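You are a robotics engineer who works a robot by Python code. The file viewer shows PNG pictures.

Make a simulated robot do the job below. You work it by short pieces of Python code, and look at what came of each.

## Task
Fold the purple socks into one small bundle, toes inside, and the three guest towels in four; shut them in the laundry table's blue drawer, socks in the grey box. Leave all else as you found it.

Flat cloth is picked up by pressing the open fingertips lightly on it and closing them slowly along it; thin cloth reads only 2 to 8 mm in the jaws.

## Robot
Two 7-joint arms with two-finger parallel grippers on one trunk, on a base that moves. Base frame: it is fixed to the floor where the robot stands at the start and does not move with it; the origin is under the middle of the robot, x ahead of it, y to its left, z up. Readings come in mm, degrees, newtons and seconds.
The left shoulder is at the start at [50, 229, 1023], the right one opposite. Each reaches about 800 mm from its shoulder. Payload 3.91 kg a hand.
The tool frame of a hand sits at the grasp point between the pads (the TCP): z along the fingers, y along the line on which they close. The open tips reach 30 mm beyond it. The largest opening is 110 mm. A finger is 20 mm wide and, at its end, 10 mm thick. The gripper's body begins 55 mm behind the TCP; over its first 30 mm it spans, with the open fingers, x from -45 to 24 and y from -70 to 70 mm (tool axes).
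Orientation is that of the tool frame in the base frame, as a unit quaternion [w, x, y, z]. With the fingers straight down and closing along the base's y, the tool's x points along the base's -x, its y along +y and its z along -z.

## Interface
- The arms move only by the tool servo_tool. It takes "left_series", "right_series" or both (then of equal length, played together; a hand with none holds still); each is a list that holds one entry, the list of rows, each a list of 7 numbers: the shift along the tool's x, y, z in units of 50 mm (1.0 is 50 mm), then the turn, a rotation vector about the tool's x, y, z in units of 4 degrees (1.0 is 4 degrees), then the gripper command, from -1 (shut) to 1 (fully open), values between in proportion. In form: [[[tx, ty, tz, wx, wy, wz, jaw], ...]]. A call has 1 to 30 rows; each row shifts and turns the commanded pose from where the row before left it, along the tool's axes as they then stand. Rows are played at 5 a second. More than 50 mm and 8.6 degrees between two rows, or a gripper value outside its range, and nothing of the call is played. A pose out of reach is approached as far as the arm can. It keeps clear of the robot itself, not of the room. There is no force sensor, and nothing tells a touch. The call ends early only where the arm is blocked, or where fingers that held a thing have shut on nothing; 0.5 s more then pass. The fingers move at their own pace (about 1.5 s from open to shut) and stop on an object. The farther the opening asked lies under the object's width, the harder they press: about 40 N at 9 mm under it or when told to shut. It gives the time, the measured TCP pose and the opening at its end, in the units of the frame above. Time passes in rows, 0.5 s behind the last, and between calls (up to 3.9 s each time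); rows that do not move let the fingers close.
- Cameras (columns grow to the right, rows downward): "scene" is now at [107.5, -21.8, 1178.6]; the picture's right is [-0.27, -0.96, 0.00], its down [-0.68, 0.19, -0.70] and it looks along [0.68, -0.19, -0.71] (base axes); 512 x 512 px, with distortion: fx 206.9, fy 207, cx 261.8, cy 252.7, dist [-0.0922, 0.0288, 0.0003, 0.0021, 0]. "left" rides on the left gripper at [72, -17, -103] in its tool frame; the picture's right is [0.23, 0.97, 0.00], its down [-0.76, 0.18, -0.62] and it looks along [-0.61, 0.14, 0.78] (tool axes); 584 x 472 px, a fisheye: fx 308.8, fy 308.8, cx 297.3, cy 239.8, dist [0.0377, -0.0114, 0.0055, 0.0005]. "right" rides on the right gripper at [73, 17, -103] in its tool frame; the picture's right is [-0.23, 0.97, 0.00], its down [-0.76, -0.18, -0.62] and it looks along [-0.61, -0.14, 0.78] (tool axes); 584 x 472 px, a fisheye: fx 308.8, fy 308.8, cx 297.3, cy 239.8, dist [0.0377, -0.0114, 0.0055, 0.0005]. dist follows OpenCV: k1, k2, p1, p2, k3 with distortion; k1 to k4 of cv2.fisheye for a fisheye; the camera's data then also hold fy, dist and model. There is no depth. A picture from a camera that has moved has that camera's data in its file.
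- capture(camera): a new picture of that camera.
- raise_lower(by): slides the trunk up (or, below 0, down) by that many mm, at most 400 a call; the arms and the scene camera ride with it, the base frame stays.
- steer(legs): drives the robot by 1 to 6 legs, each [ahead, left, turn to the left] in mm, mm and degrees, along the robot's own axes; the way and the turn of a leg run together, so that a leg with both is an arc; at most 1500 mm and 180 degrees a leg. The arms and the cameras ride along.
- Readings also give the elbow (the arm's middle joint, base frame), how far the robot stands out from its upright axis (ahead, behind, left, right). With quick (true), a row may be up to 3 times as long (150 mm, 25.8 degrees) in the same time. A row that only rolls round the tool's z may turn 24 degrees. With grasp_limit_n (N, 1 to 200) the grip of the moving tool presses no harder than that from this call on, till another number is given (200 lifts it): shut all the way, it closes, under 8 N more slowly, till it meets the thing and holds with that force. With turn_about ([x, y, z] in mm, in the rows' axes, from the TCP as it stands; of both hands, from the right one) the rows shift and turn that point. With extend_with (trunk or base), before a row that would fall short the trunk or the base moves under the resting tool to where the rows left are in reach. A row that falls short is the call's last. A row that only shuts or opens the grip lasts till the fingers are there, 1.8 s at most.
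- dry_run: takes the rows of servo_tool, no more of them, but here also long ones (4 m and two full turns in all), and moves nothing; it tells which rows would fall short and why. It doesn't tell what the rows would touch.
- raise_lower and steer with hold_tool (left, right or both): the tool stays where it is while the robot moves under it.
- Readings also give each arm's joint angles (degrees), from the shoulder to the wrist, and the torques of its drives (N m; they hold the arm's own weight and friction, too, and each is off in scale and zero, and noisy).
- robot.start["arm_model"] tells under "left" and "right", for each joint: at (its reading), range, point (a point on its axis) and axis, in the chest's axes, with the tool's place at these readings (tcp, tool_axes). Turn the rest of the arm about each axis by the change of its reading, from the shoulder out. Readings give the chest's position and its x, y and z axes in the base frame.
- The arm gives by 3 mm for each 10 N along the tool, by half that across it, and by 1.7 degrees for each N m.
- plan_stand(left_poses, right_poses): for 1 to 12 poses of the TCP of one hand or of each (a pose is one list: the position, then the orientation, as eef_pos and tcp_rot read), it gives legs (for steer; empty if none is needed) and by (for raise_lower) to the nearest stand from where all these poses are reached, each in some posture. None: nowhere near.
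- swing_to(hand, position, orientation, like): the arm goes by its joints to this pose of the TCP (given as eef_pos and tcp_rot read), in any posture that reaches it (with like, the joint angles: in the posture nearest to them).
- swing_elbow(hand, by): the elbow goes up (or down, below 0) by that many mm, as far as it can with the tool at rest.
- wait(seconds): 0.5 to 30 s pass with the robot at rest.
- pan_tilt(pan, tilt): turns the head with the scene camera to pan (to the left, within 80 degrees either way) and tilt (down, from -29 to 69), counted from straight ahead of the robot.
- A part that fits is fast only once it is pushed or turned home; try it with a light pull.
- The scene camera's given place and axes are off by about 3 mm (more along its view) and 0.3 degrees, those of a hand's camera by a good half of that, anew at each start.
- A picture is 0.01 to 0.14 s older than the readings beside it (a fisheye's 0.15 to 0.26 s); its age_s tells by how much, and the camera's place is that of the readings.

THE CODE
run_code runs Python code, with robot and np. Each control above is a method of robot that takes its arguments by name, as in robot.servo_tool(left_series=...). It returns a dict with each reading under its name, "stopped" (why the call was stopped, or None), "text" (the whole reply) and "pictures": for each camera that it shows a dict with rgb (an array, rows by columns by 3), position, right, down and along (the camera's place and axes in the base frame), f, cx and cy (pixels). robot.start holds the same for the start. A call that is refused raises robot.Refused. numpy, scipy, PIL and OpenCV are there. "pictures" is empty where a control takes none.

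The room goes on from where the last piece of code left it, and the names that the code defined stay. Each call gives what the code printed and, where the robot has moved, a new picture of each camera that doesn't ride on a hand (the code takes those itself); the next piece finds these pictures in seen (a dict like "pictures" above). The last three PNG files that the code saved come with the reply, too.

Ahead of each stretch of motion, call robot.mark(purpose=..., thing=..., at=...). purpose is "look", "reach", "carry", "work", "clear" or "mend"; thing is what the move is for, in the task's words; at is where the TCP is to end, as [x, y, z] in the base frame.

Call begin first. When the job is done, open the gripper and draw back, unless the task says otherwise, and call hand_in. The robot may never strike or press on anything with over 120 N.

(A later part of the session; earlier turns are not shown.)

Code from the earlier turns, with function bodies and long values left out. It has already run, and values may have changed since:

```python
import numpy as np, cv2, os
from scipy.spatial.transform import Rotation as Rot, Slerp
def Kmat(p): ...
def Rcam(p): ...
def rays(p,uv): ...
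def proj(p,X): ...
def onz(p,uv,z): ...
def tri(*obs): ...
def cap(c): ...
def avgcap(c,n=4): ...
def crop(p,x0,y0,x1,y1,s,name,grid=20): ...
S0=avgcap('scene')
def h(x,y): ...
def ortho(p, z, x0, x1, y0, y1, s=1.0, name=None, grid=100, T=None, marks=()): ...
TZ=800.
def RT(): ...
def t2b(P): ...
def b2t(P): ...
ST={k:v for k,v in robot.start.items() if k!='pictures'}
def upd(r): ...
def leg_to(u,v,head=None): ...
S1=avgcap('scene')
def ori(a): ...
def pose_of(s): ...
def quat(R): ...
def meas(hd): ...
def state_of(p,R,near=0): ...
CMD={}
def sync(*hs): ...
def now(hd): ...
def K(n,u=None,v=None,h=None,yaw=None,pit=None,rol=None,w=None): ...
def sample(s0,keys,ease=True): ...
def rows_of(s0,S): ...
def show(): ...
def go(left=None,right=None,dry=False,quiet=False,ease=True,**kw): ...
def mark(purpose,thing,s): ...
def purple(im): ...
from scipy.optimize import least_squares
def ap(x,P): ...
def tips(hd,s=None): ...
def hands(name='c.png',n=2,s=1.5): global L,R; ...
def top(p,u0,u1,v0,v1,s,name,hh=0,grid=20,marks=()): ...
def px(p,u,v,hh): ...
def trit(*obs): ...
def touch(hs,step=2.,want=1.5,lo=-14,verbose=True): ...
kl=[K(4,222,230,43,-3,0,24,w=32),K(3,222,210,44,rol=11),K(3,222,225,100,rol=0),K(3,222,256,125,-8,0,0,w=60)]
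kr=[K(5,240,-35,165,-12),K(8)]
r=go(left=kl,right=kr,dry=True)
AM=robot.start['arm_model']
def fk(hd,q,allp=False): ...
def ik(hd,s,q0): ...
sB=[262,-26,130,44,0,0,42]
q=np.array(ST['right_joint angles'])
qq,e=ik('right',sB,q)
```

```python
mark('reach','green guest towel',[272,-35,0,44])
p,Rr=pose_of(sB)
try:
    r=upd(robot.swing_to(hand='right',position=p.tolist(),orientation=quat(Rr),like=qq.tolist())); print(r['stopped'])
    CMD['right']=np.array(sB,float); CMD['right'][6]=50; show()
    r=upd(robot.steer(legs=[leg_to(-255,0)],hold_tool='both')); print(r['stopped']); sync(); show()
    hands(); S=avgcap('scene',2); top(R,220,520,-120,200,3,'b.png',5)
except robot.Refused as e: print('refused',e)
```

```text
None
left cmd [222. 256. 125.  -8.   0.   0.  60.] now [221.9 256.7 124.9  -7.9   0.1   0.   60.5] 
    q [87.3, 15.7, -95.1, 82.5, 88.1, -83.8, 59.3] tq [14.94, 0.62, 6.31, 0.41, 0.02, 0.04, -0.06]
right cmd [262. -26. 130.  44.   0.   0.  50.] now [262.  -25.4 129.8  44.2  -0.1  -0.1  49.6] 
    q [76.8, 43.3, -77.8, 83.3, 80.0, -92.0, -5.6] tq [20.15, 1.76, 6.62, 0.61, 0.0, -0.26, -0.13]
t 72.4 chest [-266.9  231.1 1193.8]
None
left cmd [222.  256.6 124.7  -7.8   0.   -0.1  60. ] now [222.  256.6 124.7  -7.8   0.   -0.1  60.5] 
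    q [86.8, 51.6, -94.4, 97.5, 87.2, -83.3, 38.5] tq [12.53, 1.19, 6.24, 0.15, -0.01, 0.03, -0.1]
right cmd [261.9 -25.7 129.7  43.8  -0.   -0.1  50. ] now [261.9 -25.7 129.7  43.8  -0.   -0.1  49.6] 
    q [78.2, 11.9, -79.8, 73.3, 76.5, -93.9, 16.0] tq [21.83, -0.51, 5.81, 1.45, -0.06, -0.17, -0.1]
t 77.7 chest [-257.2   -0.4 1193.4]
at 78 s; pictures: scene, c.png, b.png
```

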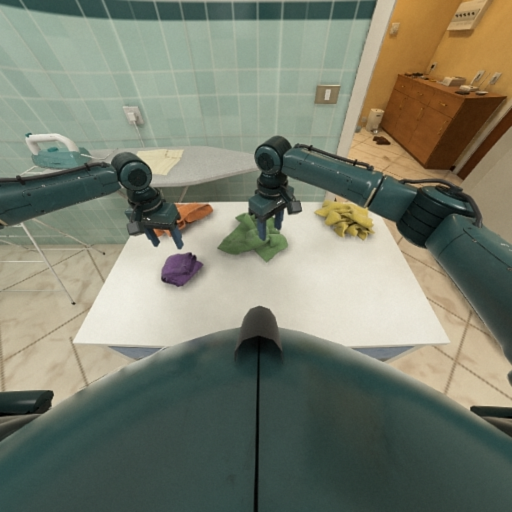

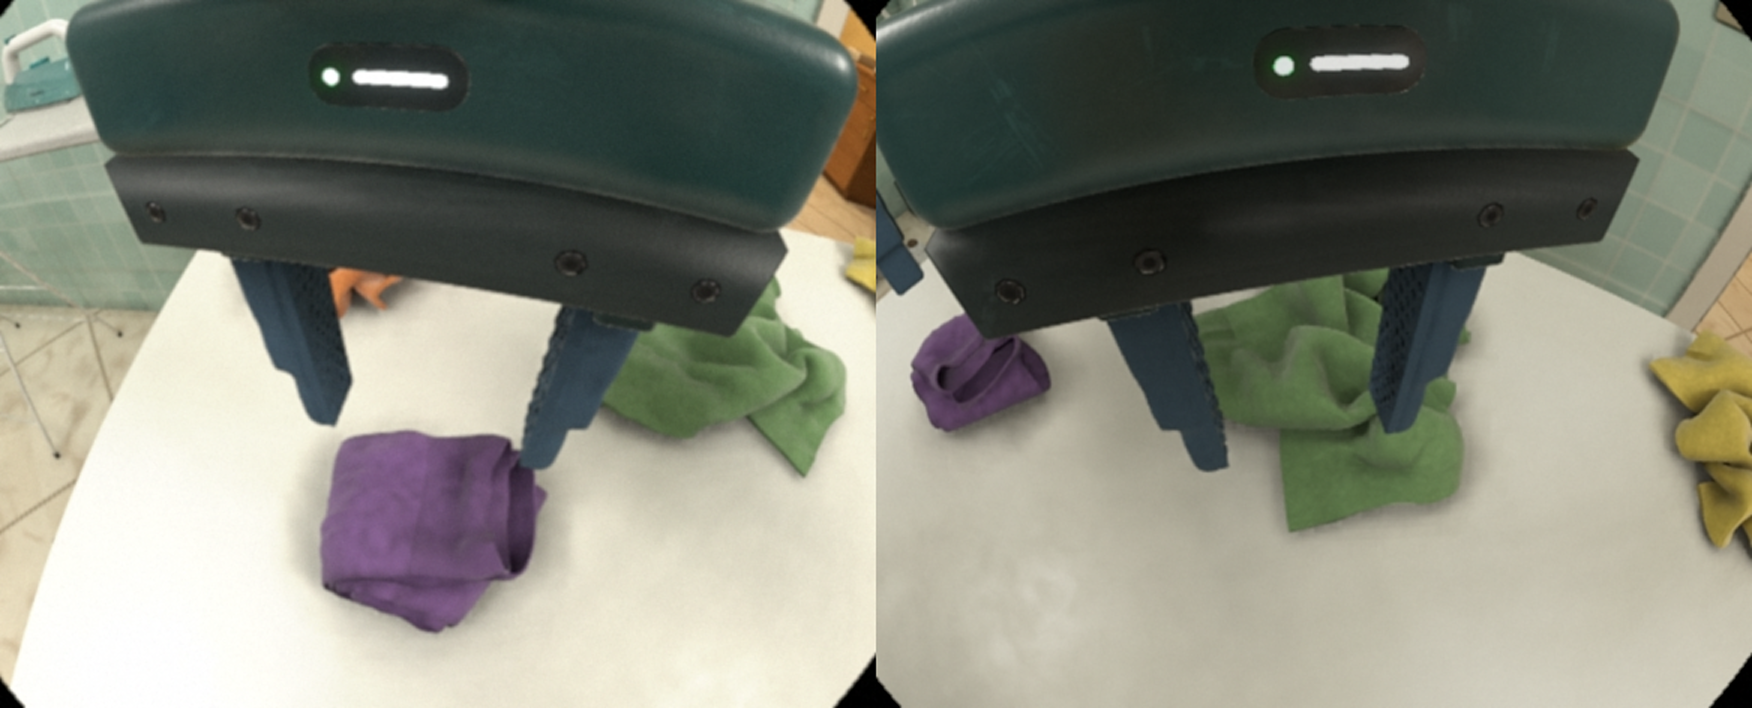

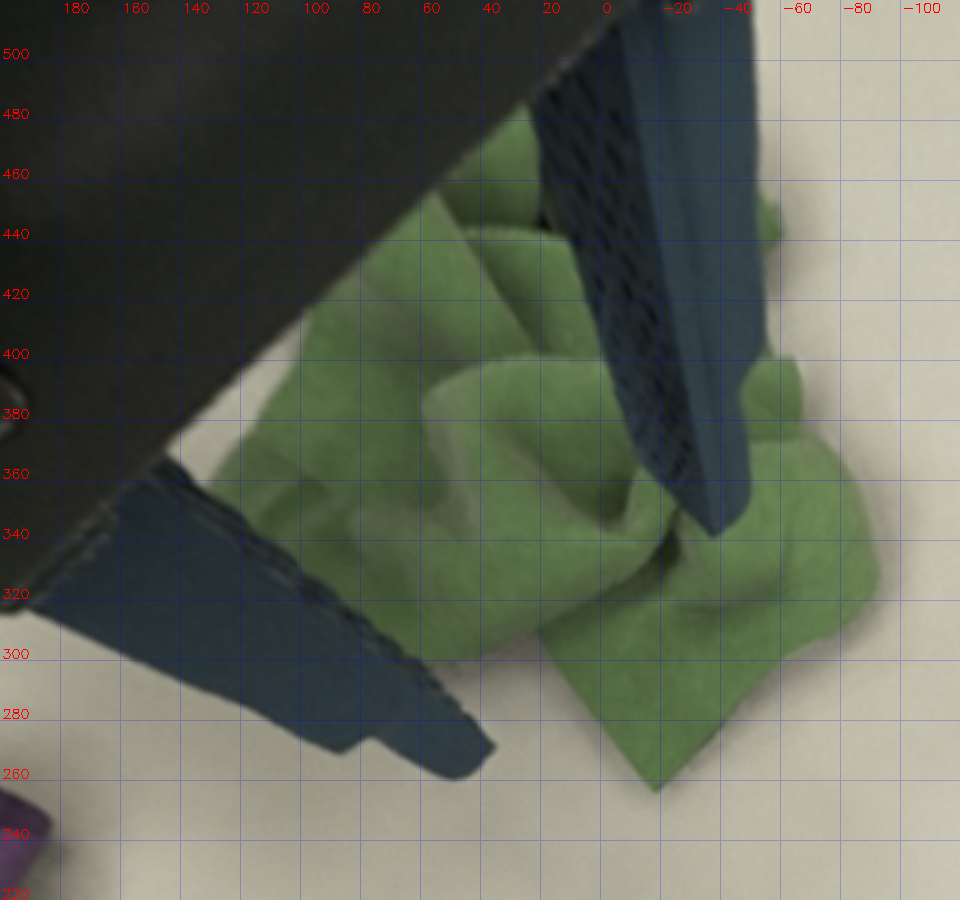

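```python
kl=[K(10,290,175,85,-78,0,0,w=45),K(6,312,135,40,-113,0,0,w=42)]
kr=[K(16,271,-16,40,40,0,0,w=42)]
r=go(left=kl,right=kr,dry=True)
if 'every row' in r['text']:
    mark('reach','green guest towel',[312,135,0,-113])
    go(left=kl,right=kr)
    hands()
    top(L,240,400,40,240,4,'a.png',2,marks=[b2t(x) for t in tips('left') for x in t])
    top(R,200,360,-110,90,4,'b.png',2,marks=[b2t(x) for t in tips('right') for x in t])
```

```text
left rows 16 max step 13.3 mm 8.2 deg
right rows 16 max step 7.2 mm 0.3 deg
every row is in reach
left cmd [ 312.  135.   40. -113.    0.    0.   42.] now [ 311.8  134.9   38.8 -113.1    0.2   -0.2   42.2] 
    q [78.6, 20.3, -96.2, 61.5, 85.5, -76.1, -70.7] tq [16.39, 0.61, 5.12, 0.7, -0.09, 0.12, -0.03]
right cmd [271. -16.  40.  40.   0.   0.  42.] now [271.5 -15.7  40.3  39.9  -0.1  -0.1  43.7] 
    q [70.4, 7.1, -82.9, 62.6, 70.5, -85.2, 15.1] tq [21.75, -1.46, 5.23, 2.35, -0.07, -0.18, -0.07]
t 81.2 chest [-257.2   -0.6 1194.3]
at 81 s; pictures: scene, c.png, a.png, b.png
```

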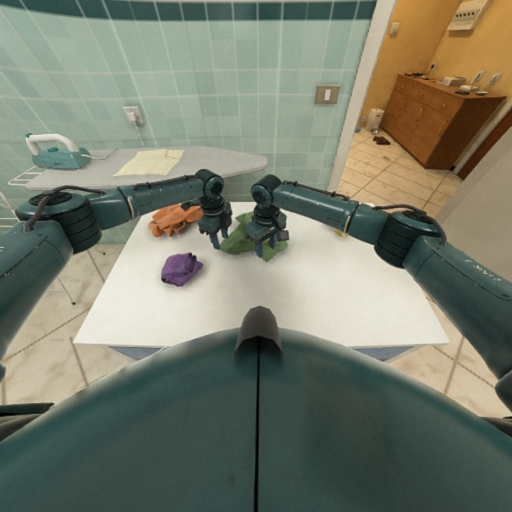

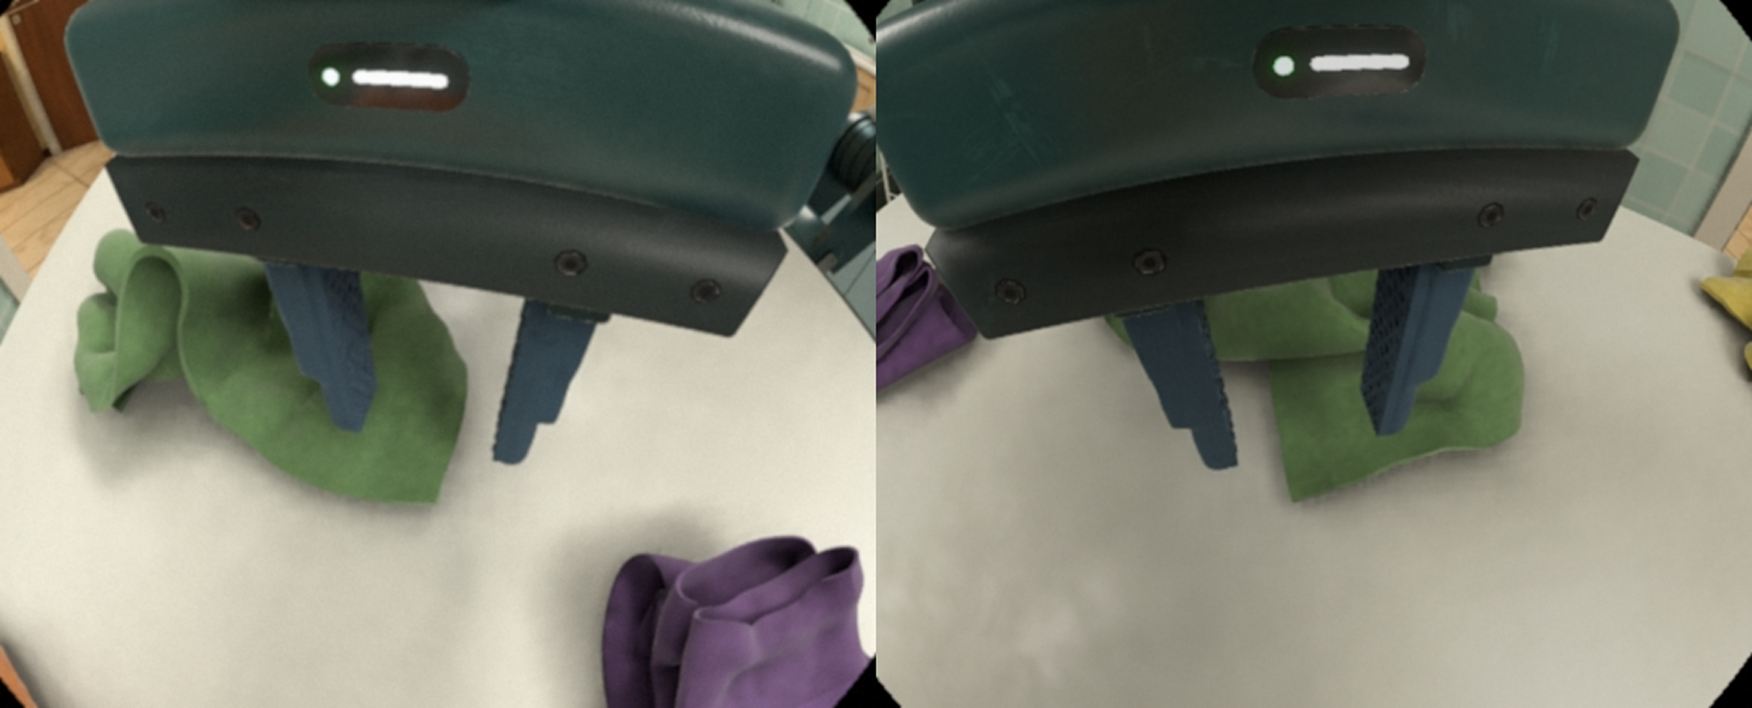

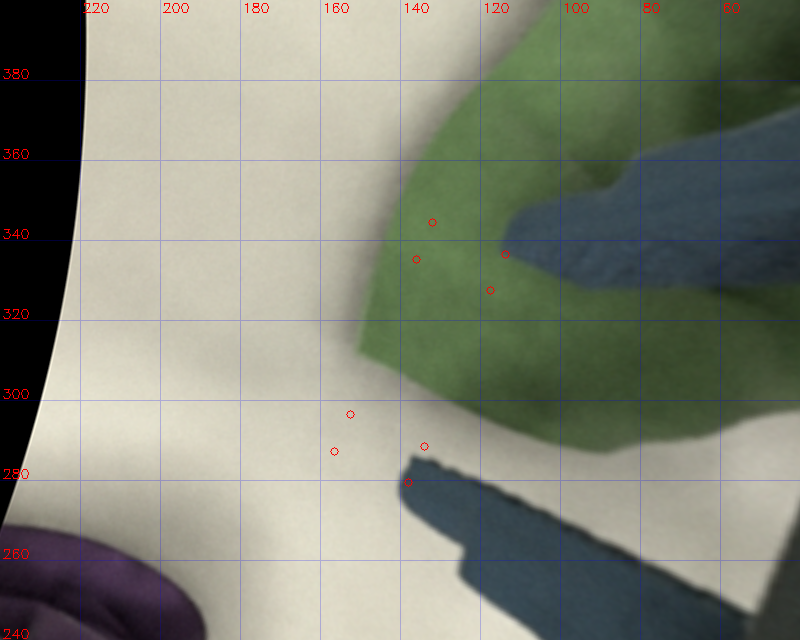

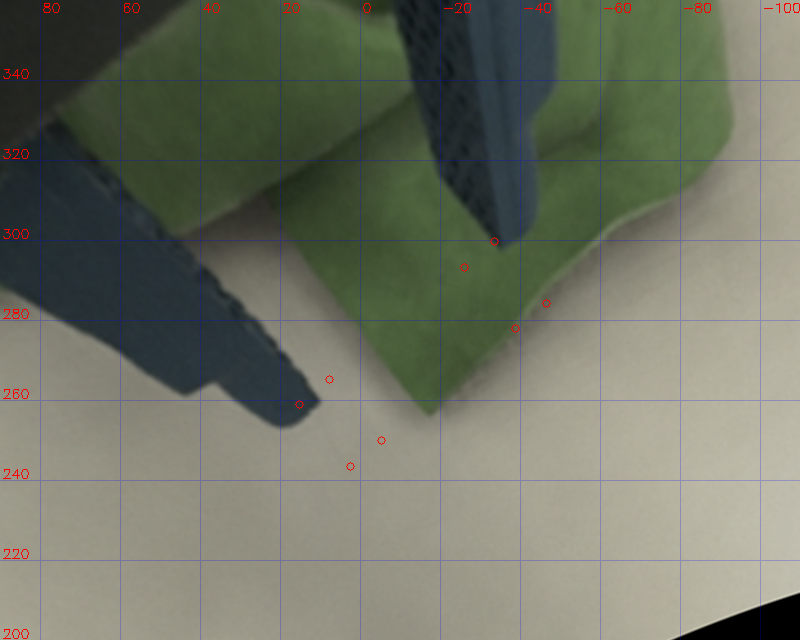

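```python
def yv(yaw): a=np.radians(yaw); return np.array([-np.sin(a),np.cos(a)])
def pinch_keys(c,yaw,w,side,hh=-2.5,n1=4,n2=7,pit=0):
    # side=+1: the finger on +y of the tool is the one that stays
    e=np.array(c)+side*yv(yaw)*(w/2-1)
    return [K(n1,c[0],c[1],hh,yaw,pit,0,w),K(n2,e[0],e[1],hh,w=0),K(2)]
go(left=pinch_keys((311,134.5),-113,42,+1),right=pinch_keys((272,-11.5),40,42,-1),ease=False)
hands()
```

```text
left cmd [ 329.4  126.7   -2.5 -113.     0.     0.     0. ] now [ 329.1  126.5    1.3 -113.     0.     0.3    7.4] 
    q [74.3, 13.7, -95.4, 48.6, 84.3, -72.9, -76.4] tq [13.42, 0.01, 2.59, 0.31, -0.12, 0.5, -0.04]
right cmd [284.9 -26.8  -2.5  40.    0.    0.    0. ] now [284.1 -25.6   0.   40.    0.    0.1   3.1] 
    q [67.1, 5.0, -83.1, 54.1, 68.9, -80.5, 9.3] tq [19.97, -0.58, 3.59, 1.15, -0.26, -0.17, -0.1]
t 83.9 chest [-258.4   -0.7 1194.3]
at 84 s; pictures: scene, c.png
```

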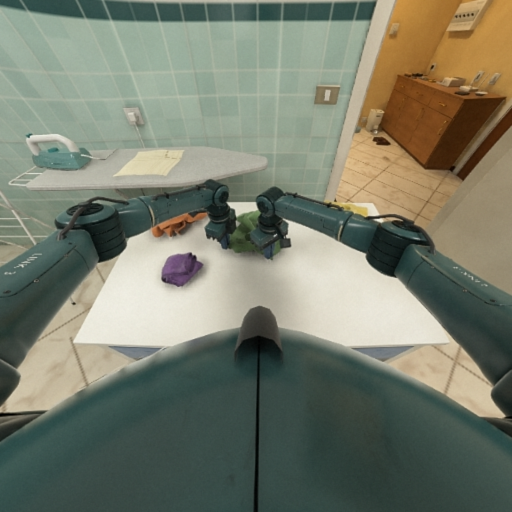

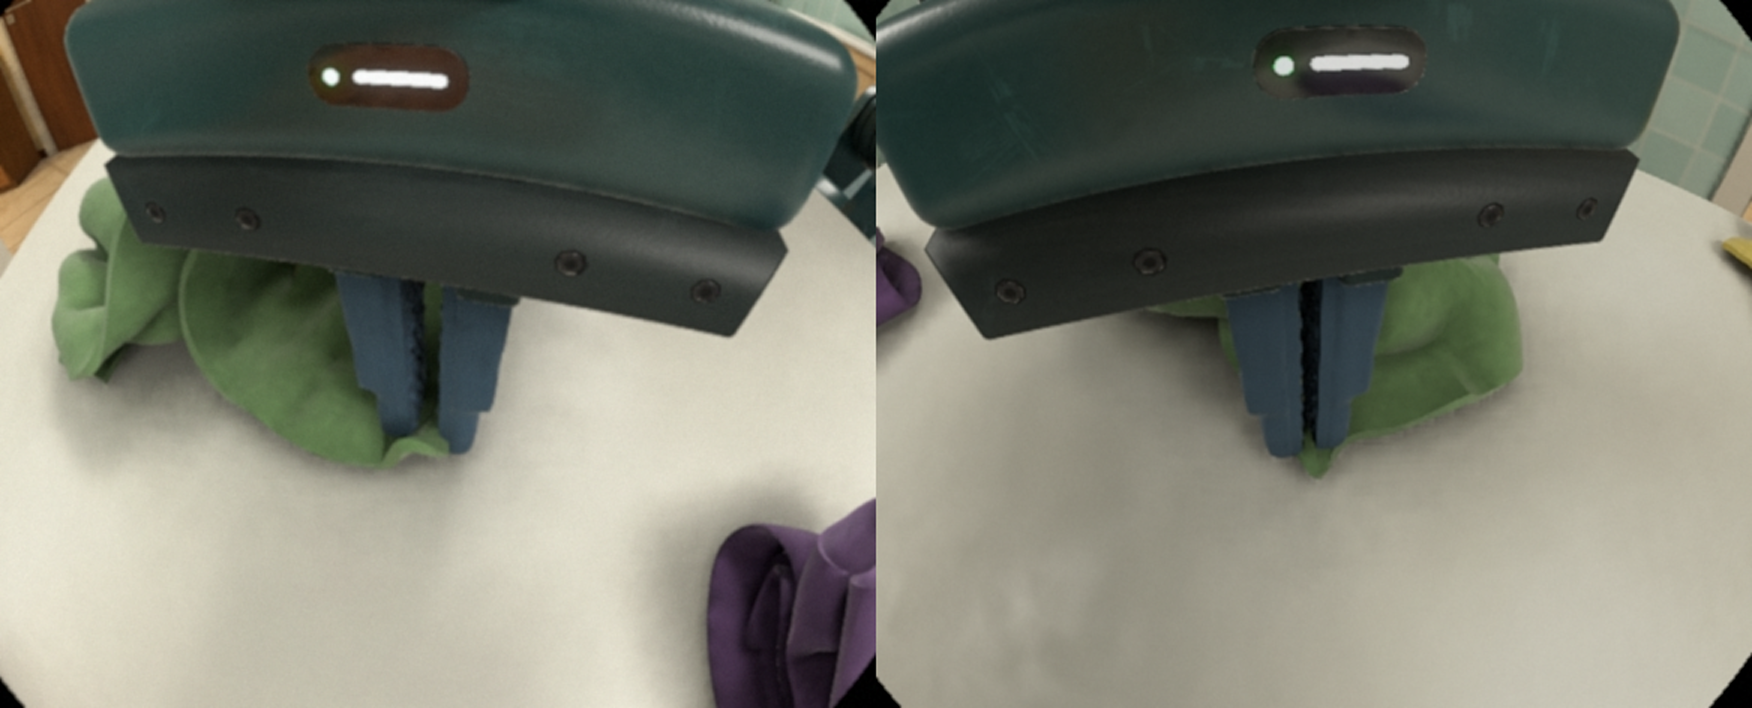

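```python
kl=[K(4,322,128,70,-105),K(8,270,110,280,-90)]
kr=[K(4,285,-45,70,53),K(8,270,-110,280,90)]
r=go(left=kl,right=kr,dry=True)
if 'every row' in r['text']:
    mark('work','green guest towel',[270,110,280,-90])
    go(left=kl,right=kr)
    hands(); S=avgcap('scene',2); crop(S,150,100,370,300,5,'a.png')
```

```text
left rows 12 max step 33.0 mm 2.3 deg
right rows 12 max step 33.5 mm 5.6 deg
every row is in reach
left cmd [270. 110. 280. -90.   0.   0.   0.] now [270.1 109.9 279.8 -90.    0.1  -0.1   3.7] 
    q [101.5, 24.3, -88.4, 77.0, 99.0, -98.4, -36.3] tq [15.32, 1.55, 5.52, -0.59, -0.17, 0.09, -0.02]
right cmd [ 270. -110.  280.   90.    0.    0.    0.] now [ 270.5 -109.8  280.9   90.     0.2   -0.1    3.1] 
    q [96.1, 23.3, -79.7, 76.6, 92.7, -103.5, -36.0] tq [21.53, -0.23, 6.33, 0.03, -0.12, -0.28, -0.17]
t 86.9 chest [-257.    -0.5 1194.1]
at 88 s; pictures: scene, c.png, a.png
```

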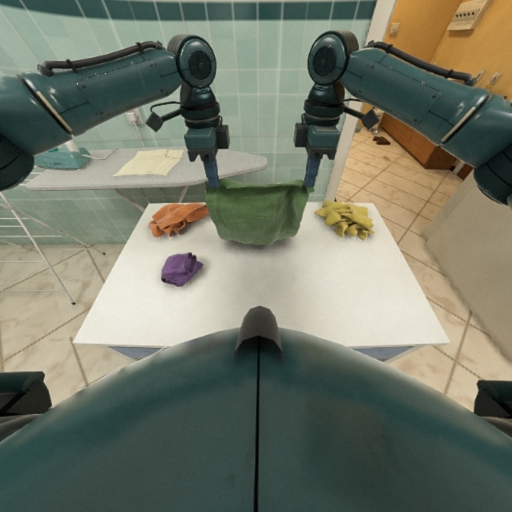

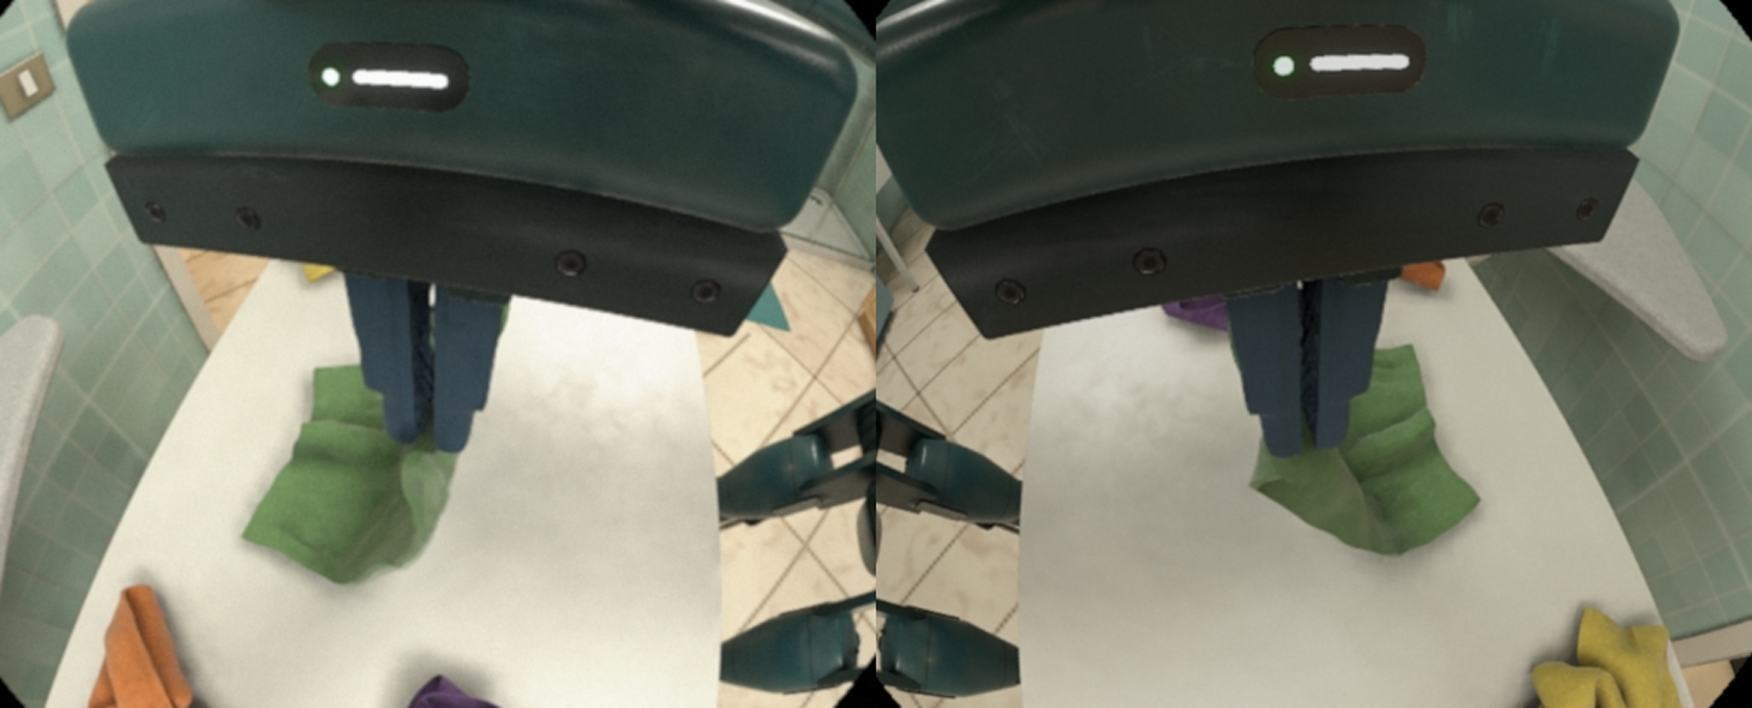

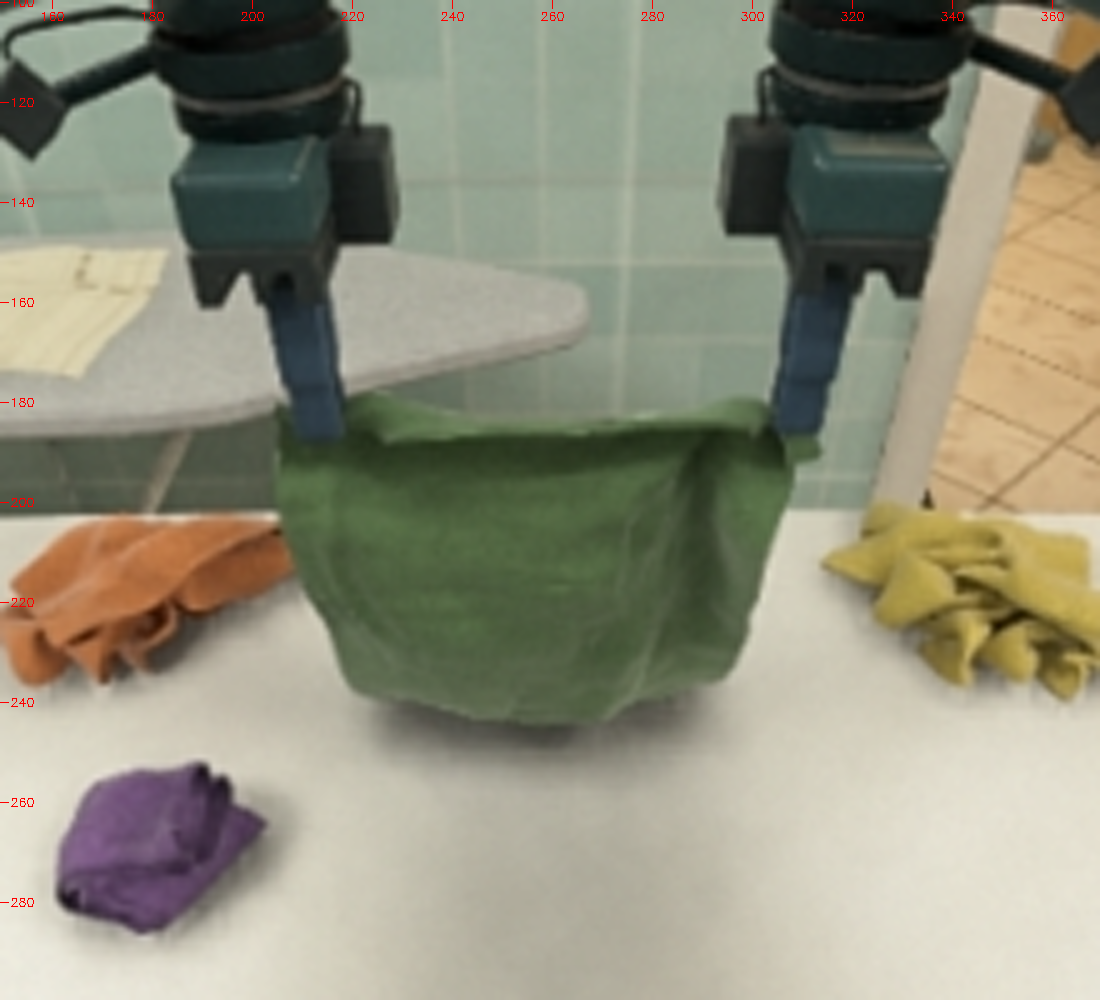

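```python
top(L,200,560,-200,200,2.5,'a.png',2,grid=20)
top(R,200,560,-200,200,2.5,'b.png',2,grid=20)
def onu(p,uv,u):
    o=b2t(p['position']); d=RT().inv().apply(rays(p,uv)); t=(u-o[0])/d[:,0]; X=o+d*t[:,None]; X[:,2]-=TZ; return X
def front(p,u,v0,v1,h0,h1,s,name,grid=20):
    return ortho(p,0,h0,h1,v0,v1,s,name,grid,lambda P:t2b(np.c_[np.full(len(P),u),P[:,1],P[:,0]+TZ]))
front(S,270,-200,200,-20,360,2.5,'c.png')
```

```text
at 88 s; pictures: a.png, b.png, c.png
```

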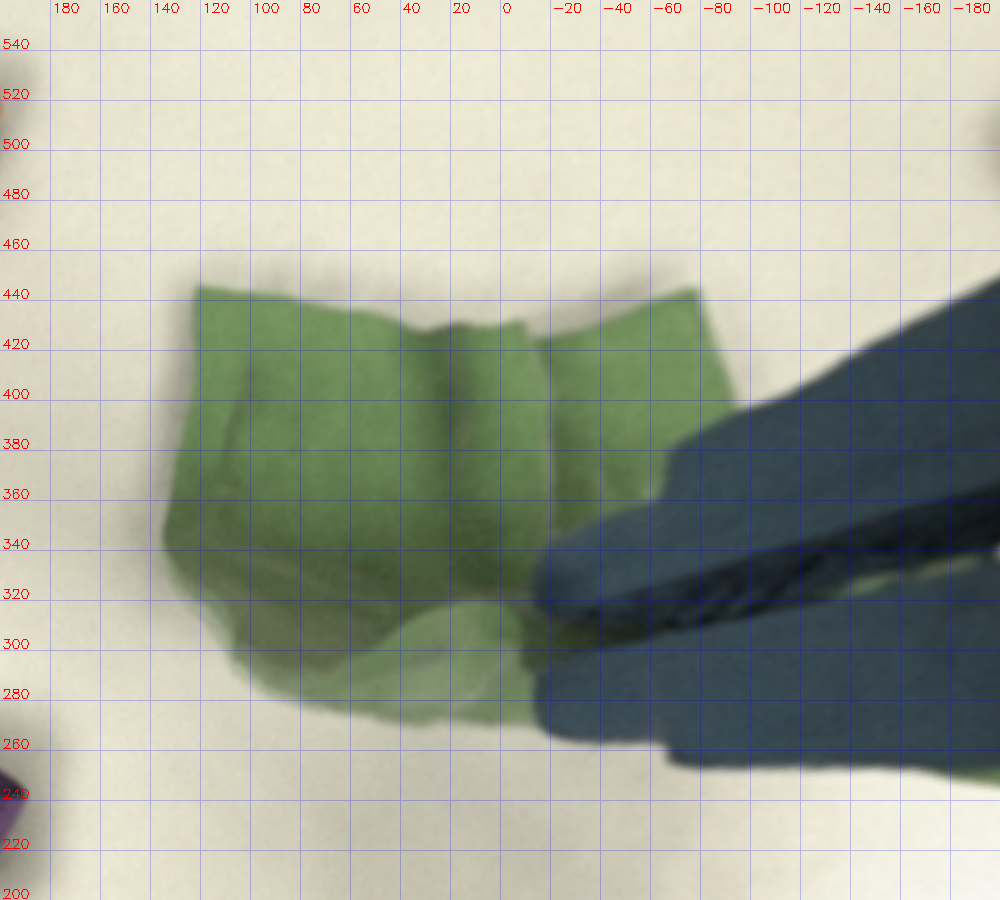

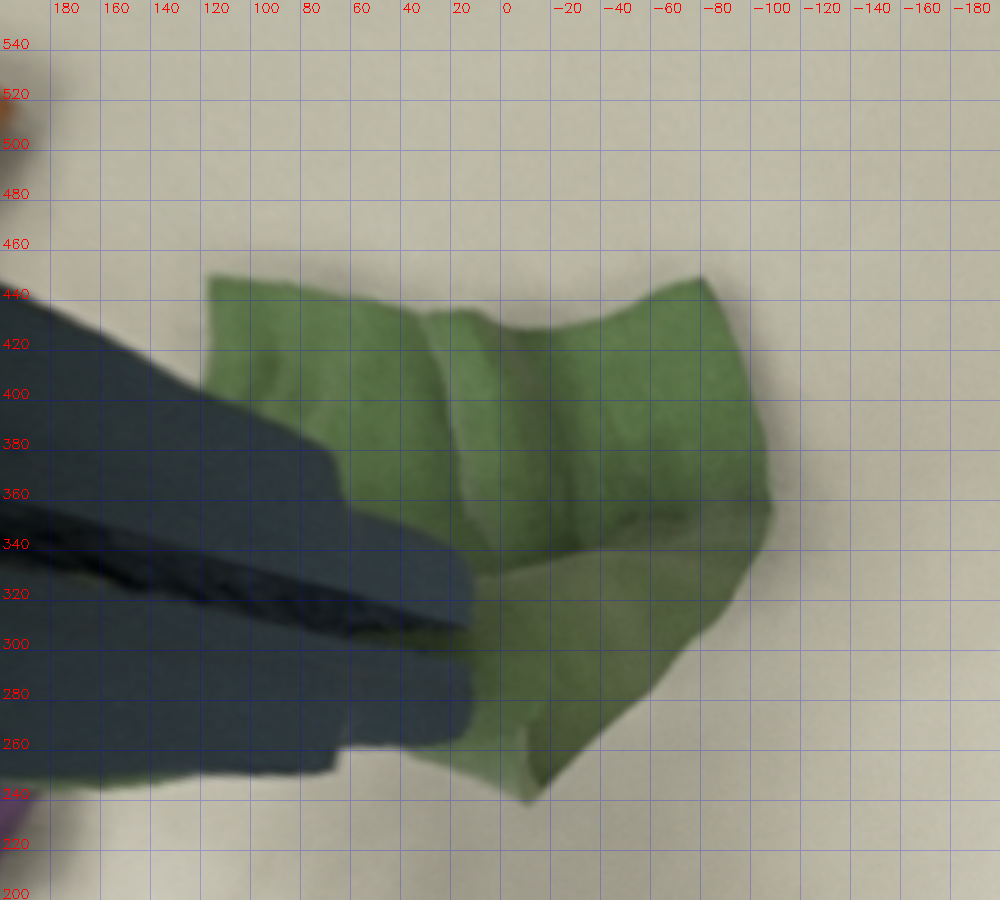

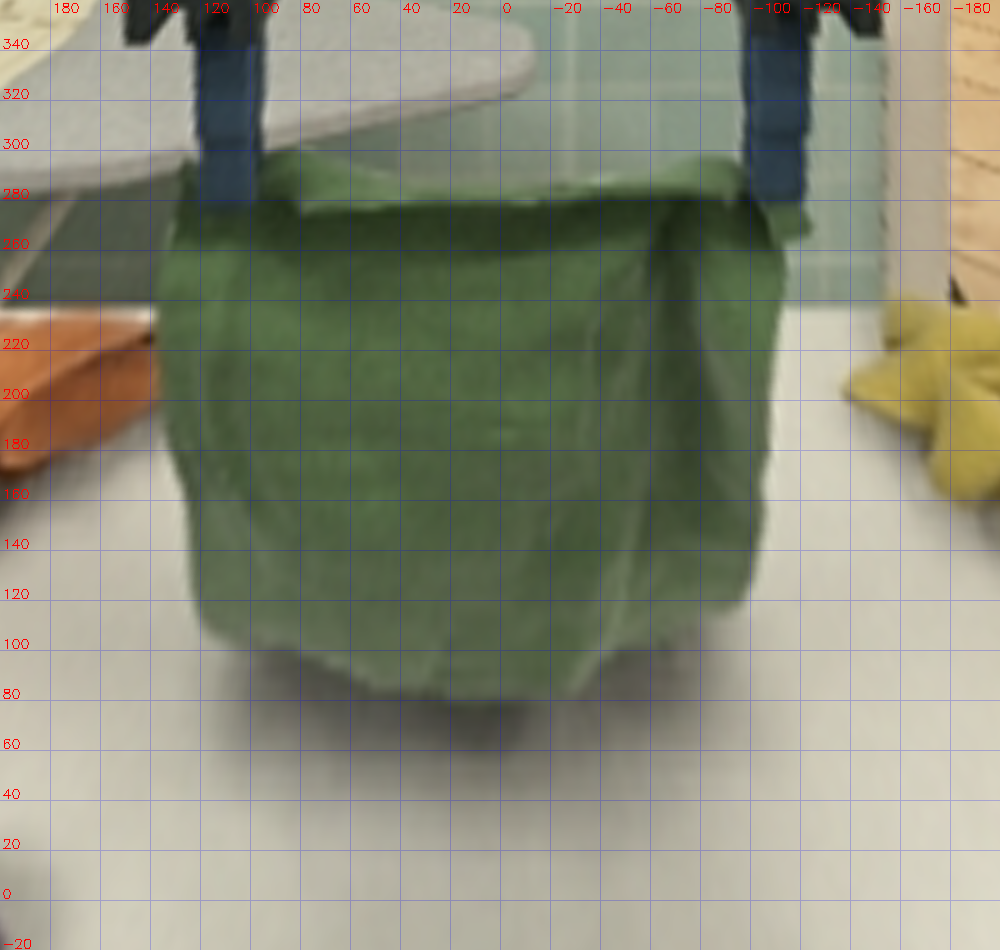

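```python
print('wall foot',b2t(onz(S1,[(462,301),(511,358)],0)),b2t(onz(S0,[(416,240),(478,300)],0)))
kl=[K(8,285,118,440,-90,0,32)]
kr=[K(8,285,-118,440,90,0,-32)]
r=go(left=kl,right=kr,dry=True)
if 'every row' in r['text']:
    mark('work','green guest towel',[285,118,440,-90,0,32])
    go(left=kl,right=kr)
    hands(); S=avgcap('scene',2); crop(S,150,40,370,280,4,'a.png'); front(S,290,-200,200,-20,500,2,'b.png')
```

```text
wall foot [[  494.1 -1473.4     0. ]
 [  111.2 -1524.1     0. ]] [[  819.6 -1406.9     0. ]
 [  194.2 -1491.7     0. ]]
left rows 8 max step 24.7 mm 5.1 deg
right rows 8 max step 24.7 mm 5.1 deg
every row is in reach
left cmd [285. 118. 440. -90.   0.  32.   0.] now [284.9 116.5 440.2 -89.9   0.1  31.9   2.8] 
    q [116.6, 30.2, -82.6, 91.1, 85.4, -94.9, -29.5] tq [13.44, 1.65, 4.83, -2.01, -0.98, -0.17, -0.11]
right cmd [ 285. -118.  440.   90.    0.  -32.    0.] now [ 285.3 -117.4  441.    90.3   -0.   -32.     2.8] 
    q [110.9, 28.9, -74.6, 90.6, 80.4, -99.8, -30.7] tq [19.58, 0.7, 5.5, -2.73, -0.7, -0.34, -0.1]
t 90.1 chest [-256.8   -0.8 1193.4]
at 92 s; pictures: scene, c.png, a.png, b.png
```

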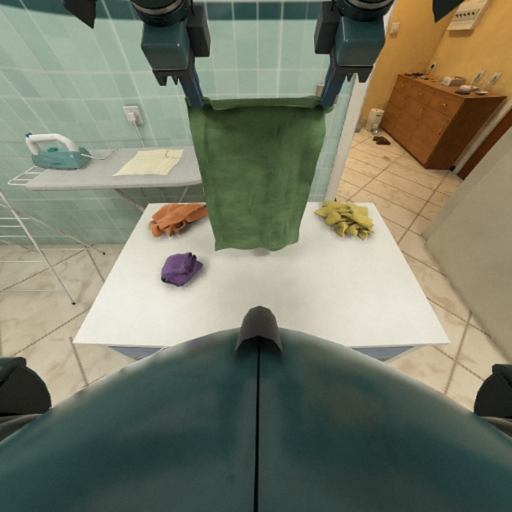

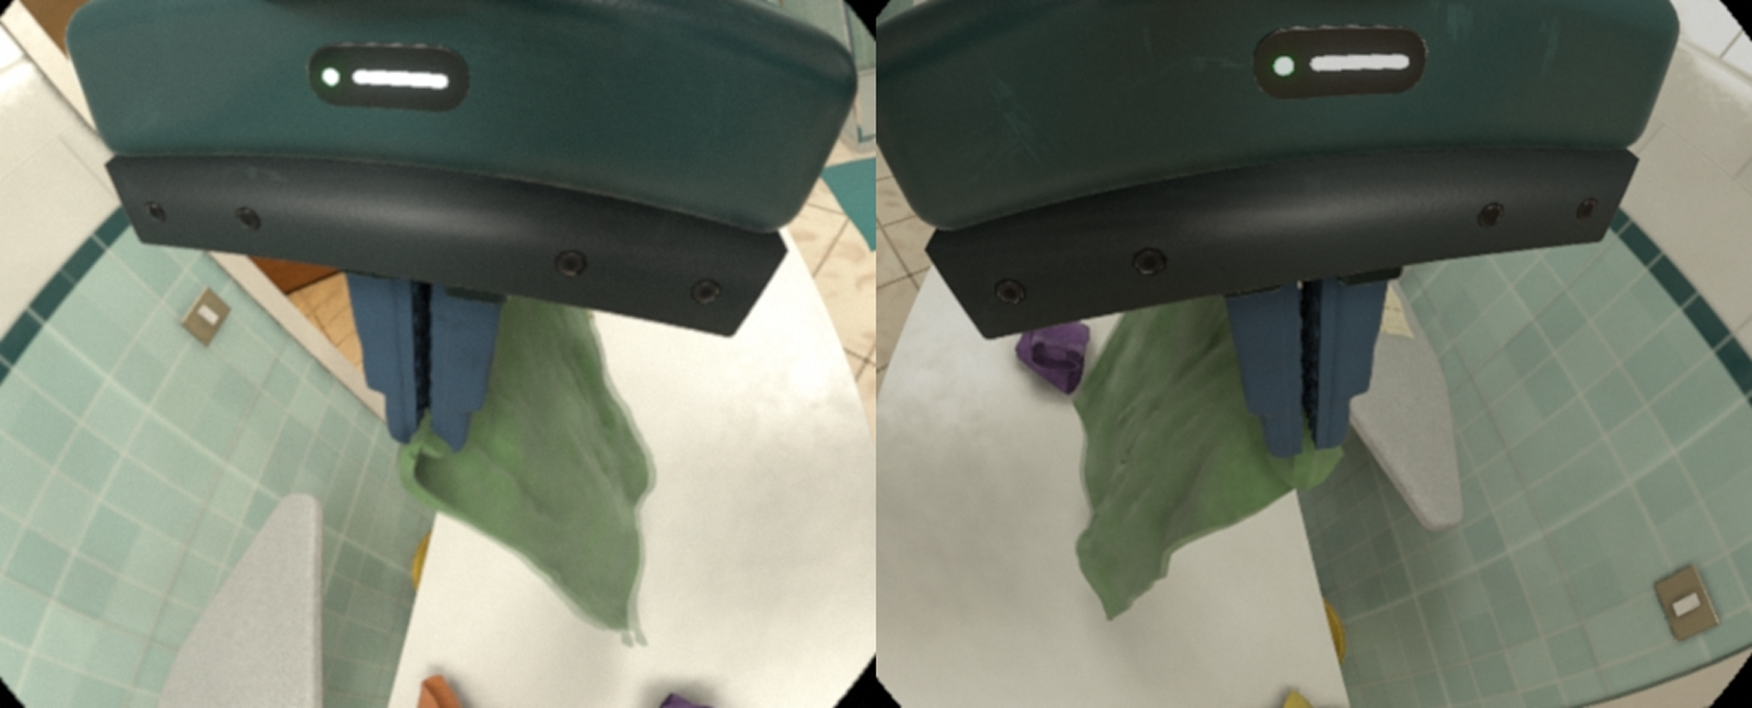

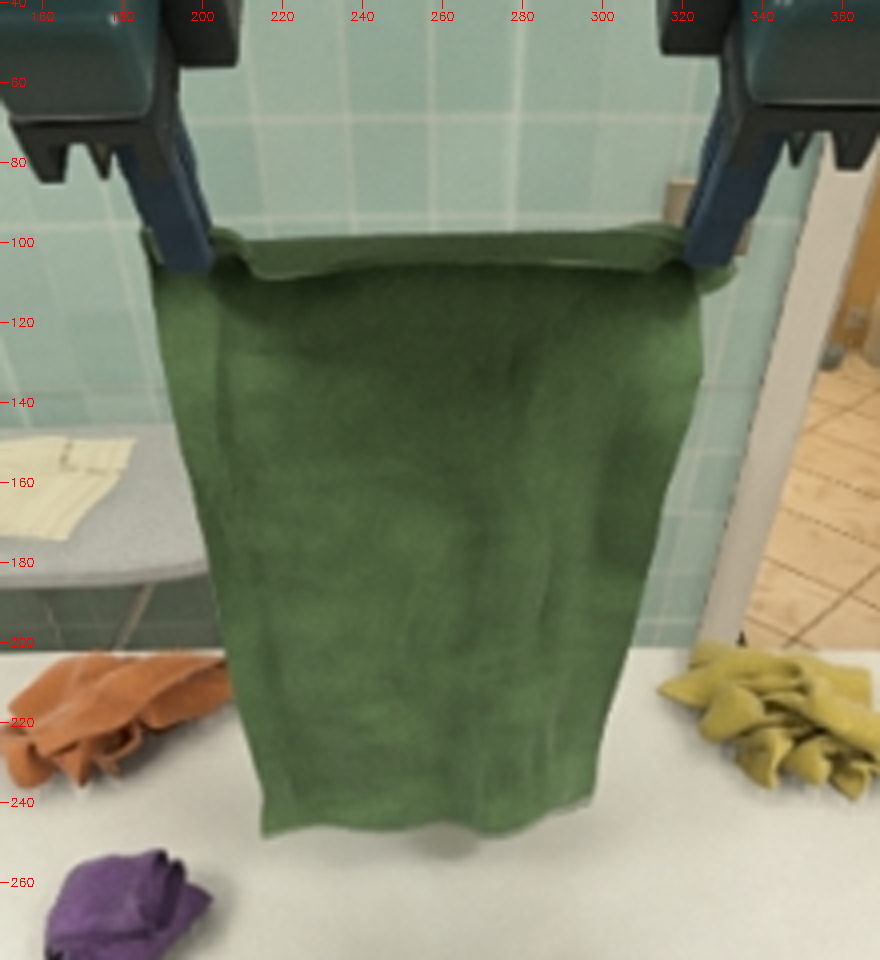

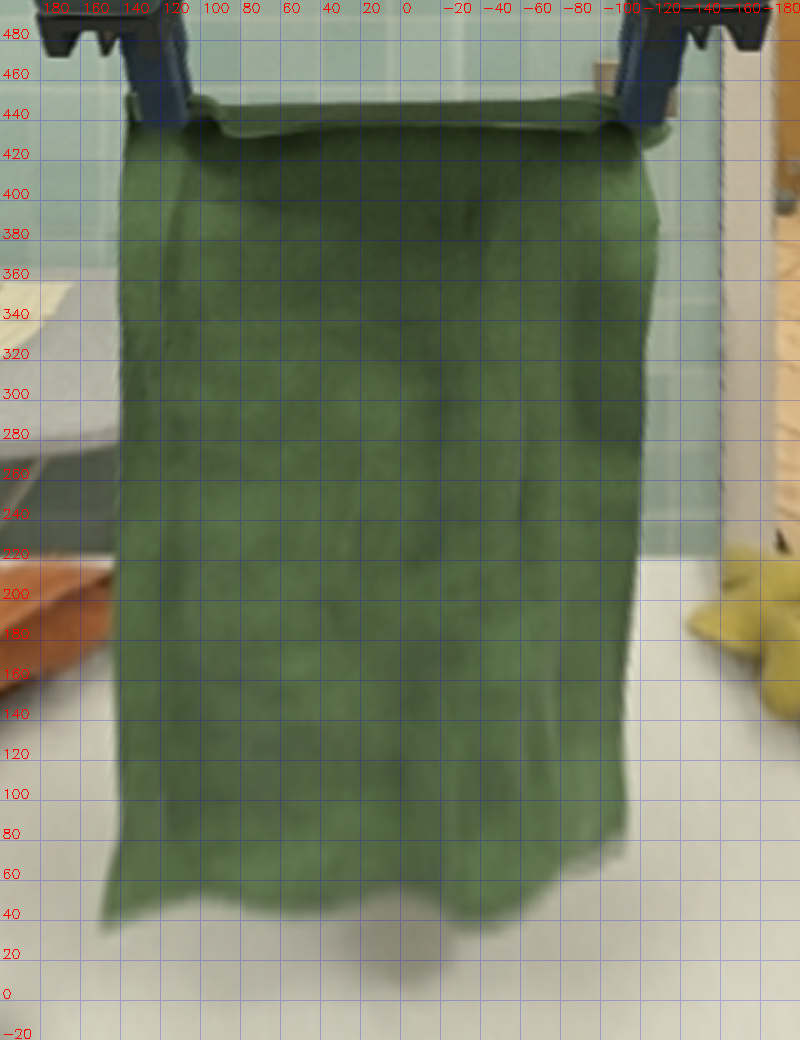

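```python
VC=-325
mark('carry','green guest towel',[285,VC+116,440,-90,0,32])
r=upd(robot.steer(legs=[leg_to(-260,VC+10)])); print(r['stopped']); sync(); show()
def both(keys,vc,half):
    kl=[K(n,u,vc+half,hh,-90,0,t,w) for n,u,hh,t,w in keys]
    kr=[K(n,u,vc-half,hh,90,0,-t,w) for n,u,hh,t,w in keys]
    return dict(left=kl,right=kr)
kk=both([(4,262,392,30,0),(5,150,325,22,0),(4,85,280,14,0)],VC,115)
r=go(**kk,dry=True)
if 'every row' in r['text']:
    mark('work','green guest towel',[85,VC+115,280,-90,0,14])
    go(**kk)
    hands(); top(L,0,400,VC-200,VC+200,2.2,'a.png',2); top(R,0,400,VC-200,VC+200,2.2,'b.png',2)
```

```text
None
left cmd [ 284.1 -197.7  441.   -89.6   -0.    31.9    0. ] now [ 284.1 -197.7  441.   -89.6   -0.    31.9    2.8] 
    q [116.6, 30.2, -82.6, 91.0, 85.4, -94.9, -29.6] tq [13.62, 1.46, 5.12, -2.36, -0.97, -0.25, -0.06]
right cmd [ 286.  -432.   441.    90.7    0.   -31.9    0. ] now [ 286.  -432.   441.    90.7    0.   -31.9    2.8] 
    q [110.9, 29.0, -74.6, 90.8, 80.4, -99.8, -30.7] tq [18.85, 1.59, 5.51, -2.74, -0.67, -0.35, -0.11]
t 95.5 chest [-256.9 -318.5 1193.3]
left rows 13 max step 29.0 mm 2.4 deg
right rows 13 max step 28.9 mm 2.4 deg
every row is in reach
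left cmd [  85. -210.  280.  -90.    0.   14.    0.] now [  85.2 -210.1  279.2  -90.     0.3   14.3    2.8] 
    q [107.1, 38.8, -84.5, 132.0, 96.5, -93.7, 3.4] tq [9.38, 0.11, 4.23, -2.06, -0.2, -0.33, -0.07]
right cmd [  85. -440.  280.   90.    0.  -14.    0.] now [  84.5 -439.6  280.    90.1    0.   -14.     2.8] 
    q [98.0, 40.8, -74.8, 133.3, 94.3, -101.3, 2.5] tq [13.95, -0.77, 4.84, -2.61, -0.12, -0.42, -0.12]
t 98.8 chest [-256.8 -318.5 1193.5]
at 100 s; pictures: scene, c.png, a.png, b.png
```

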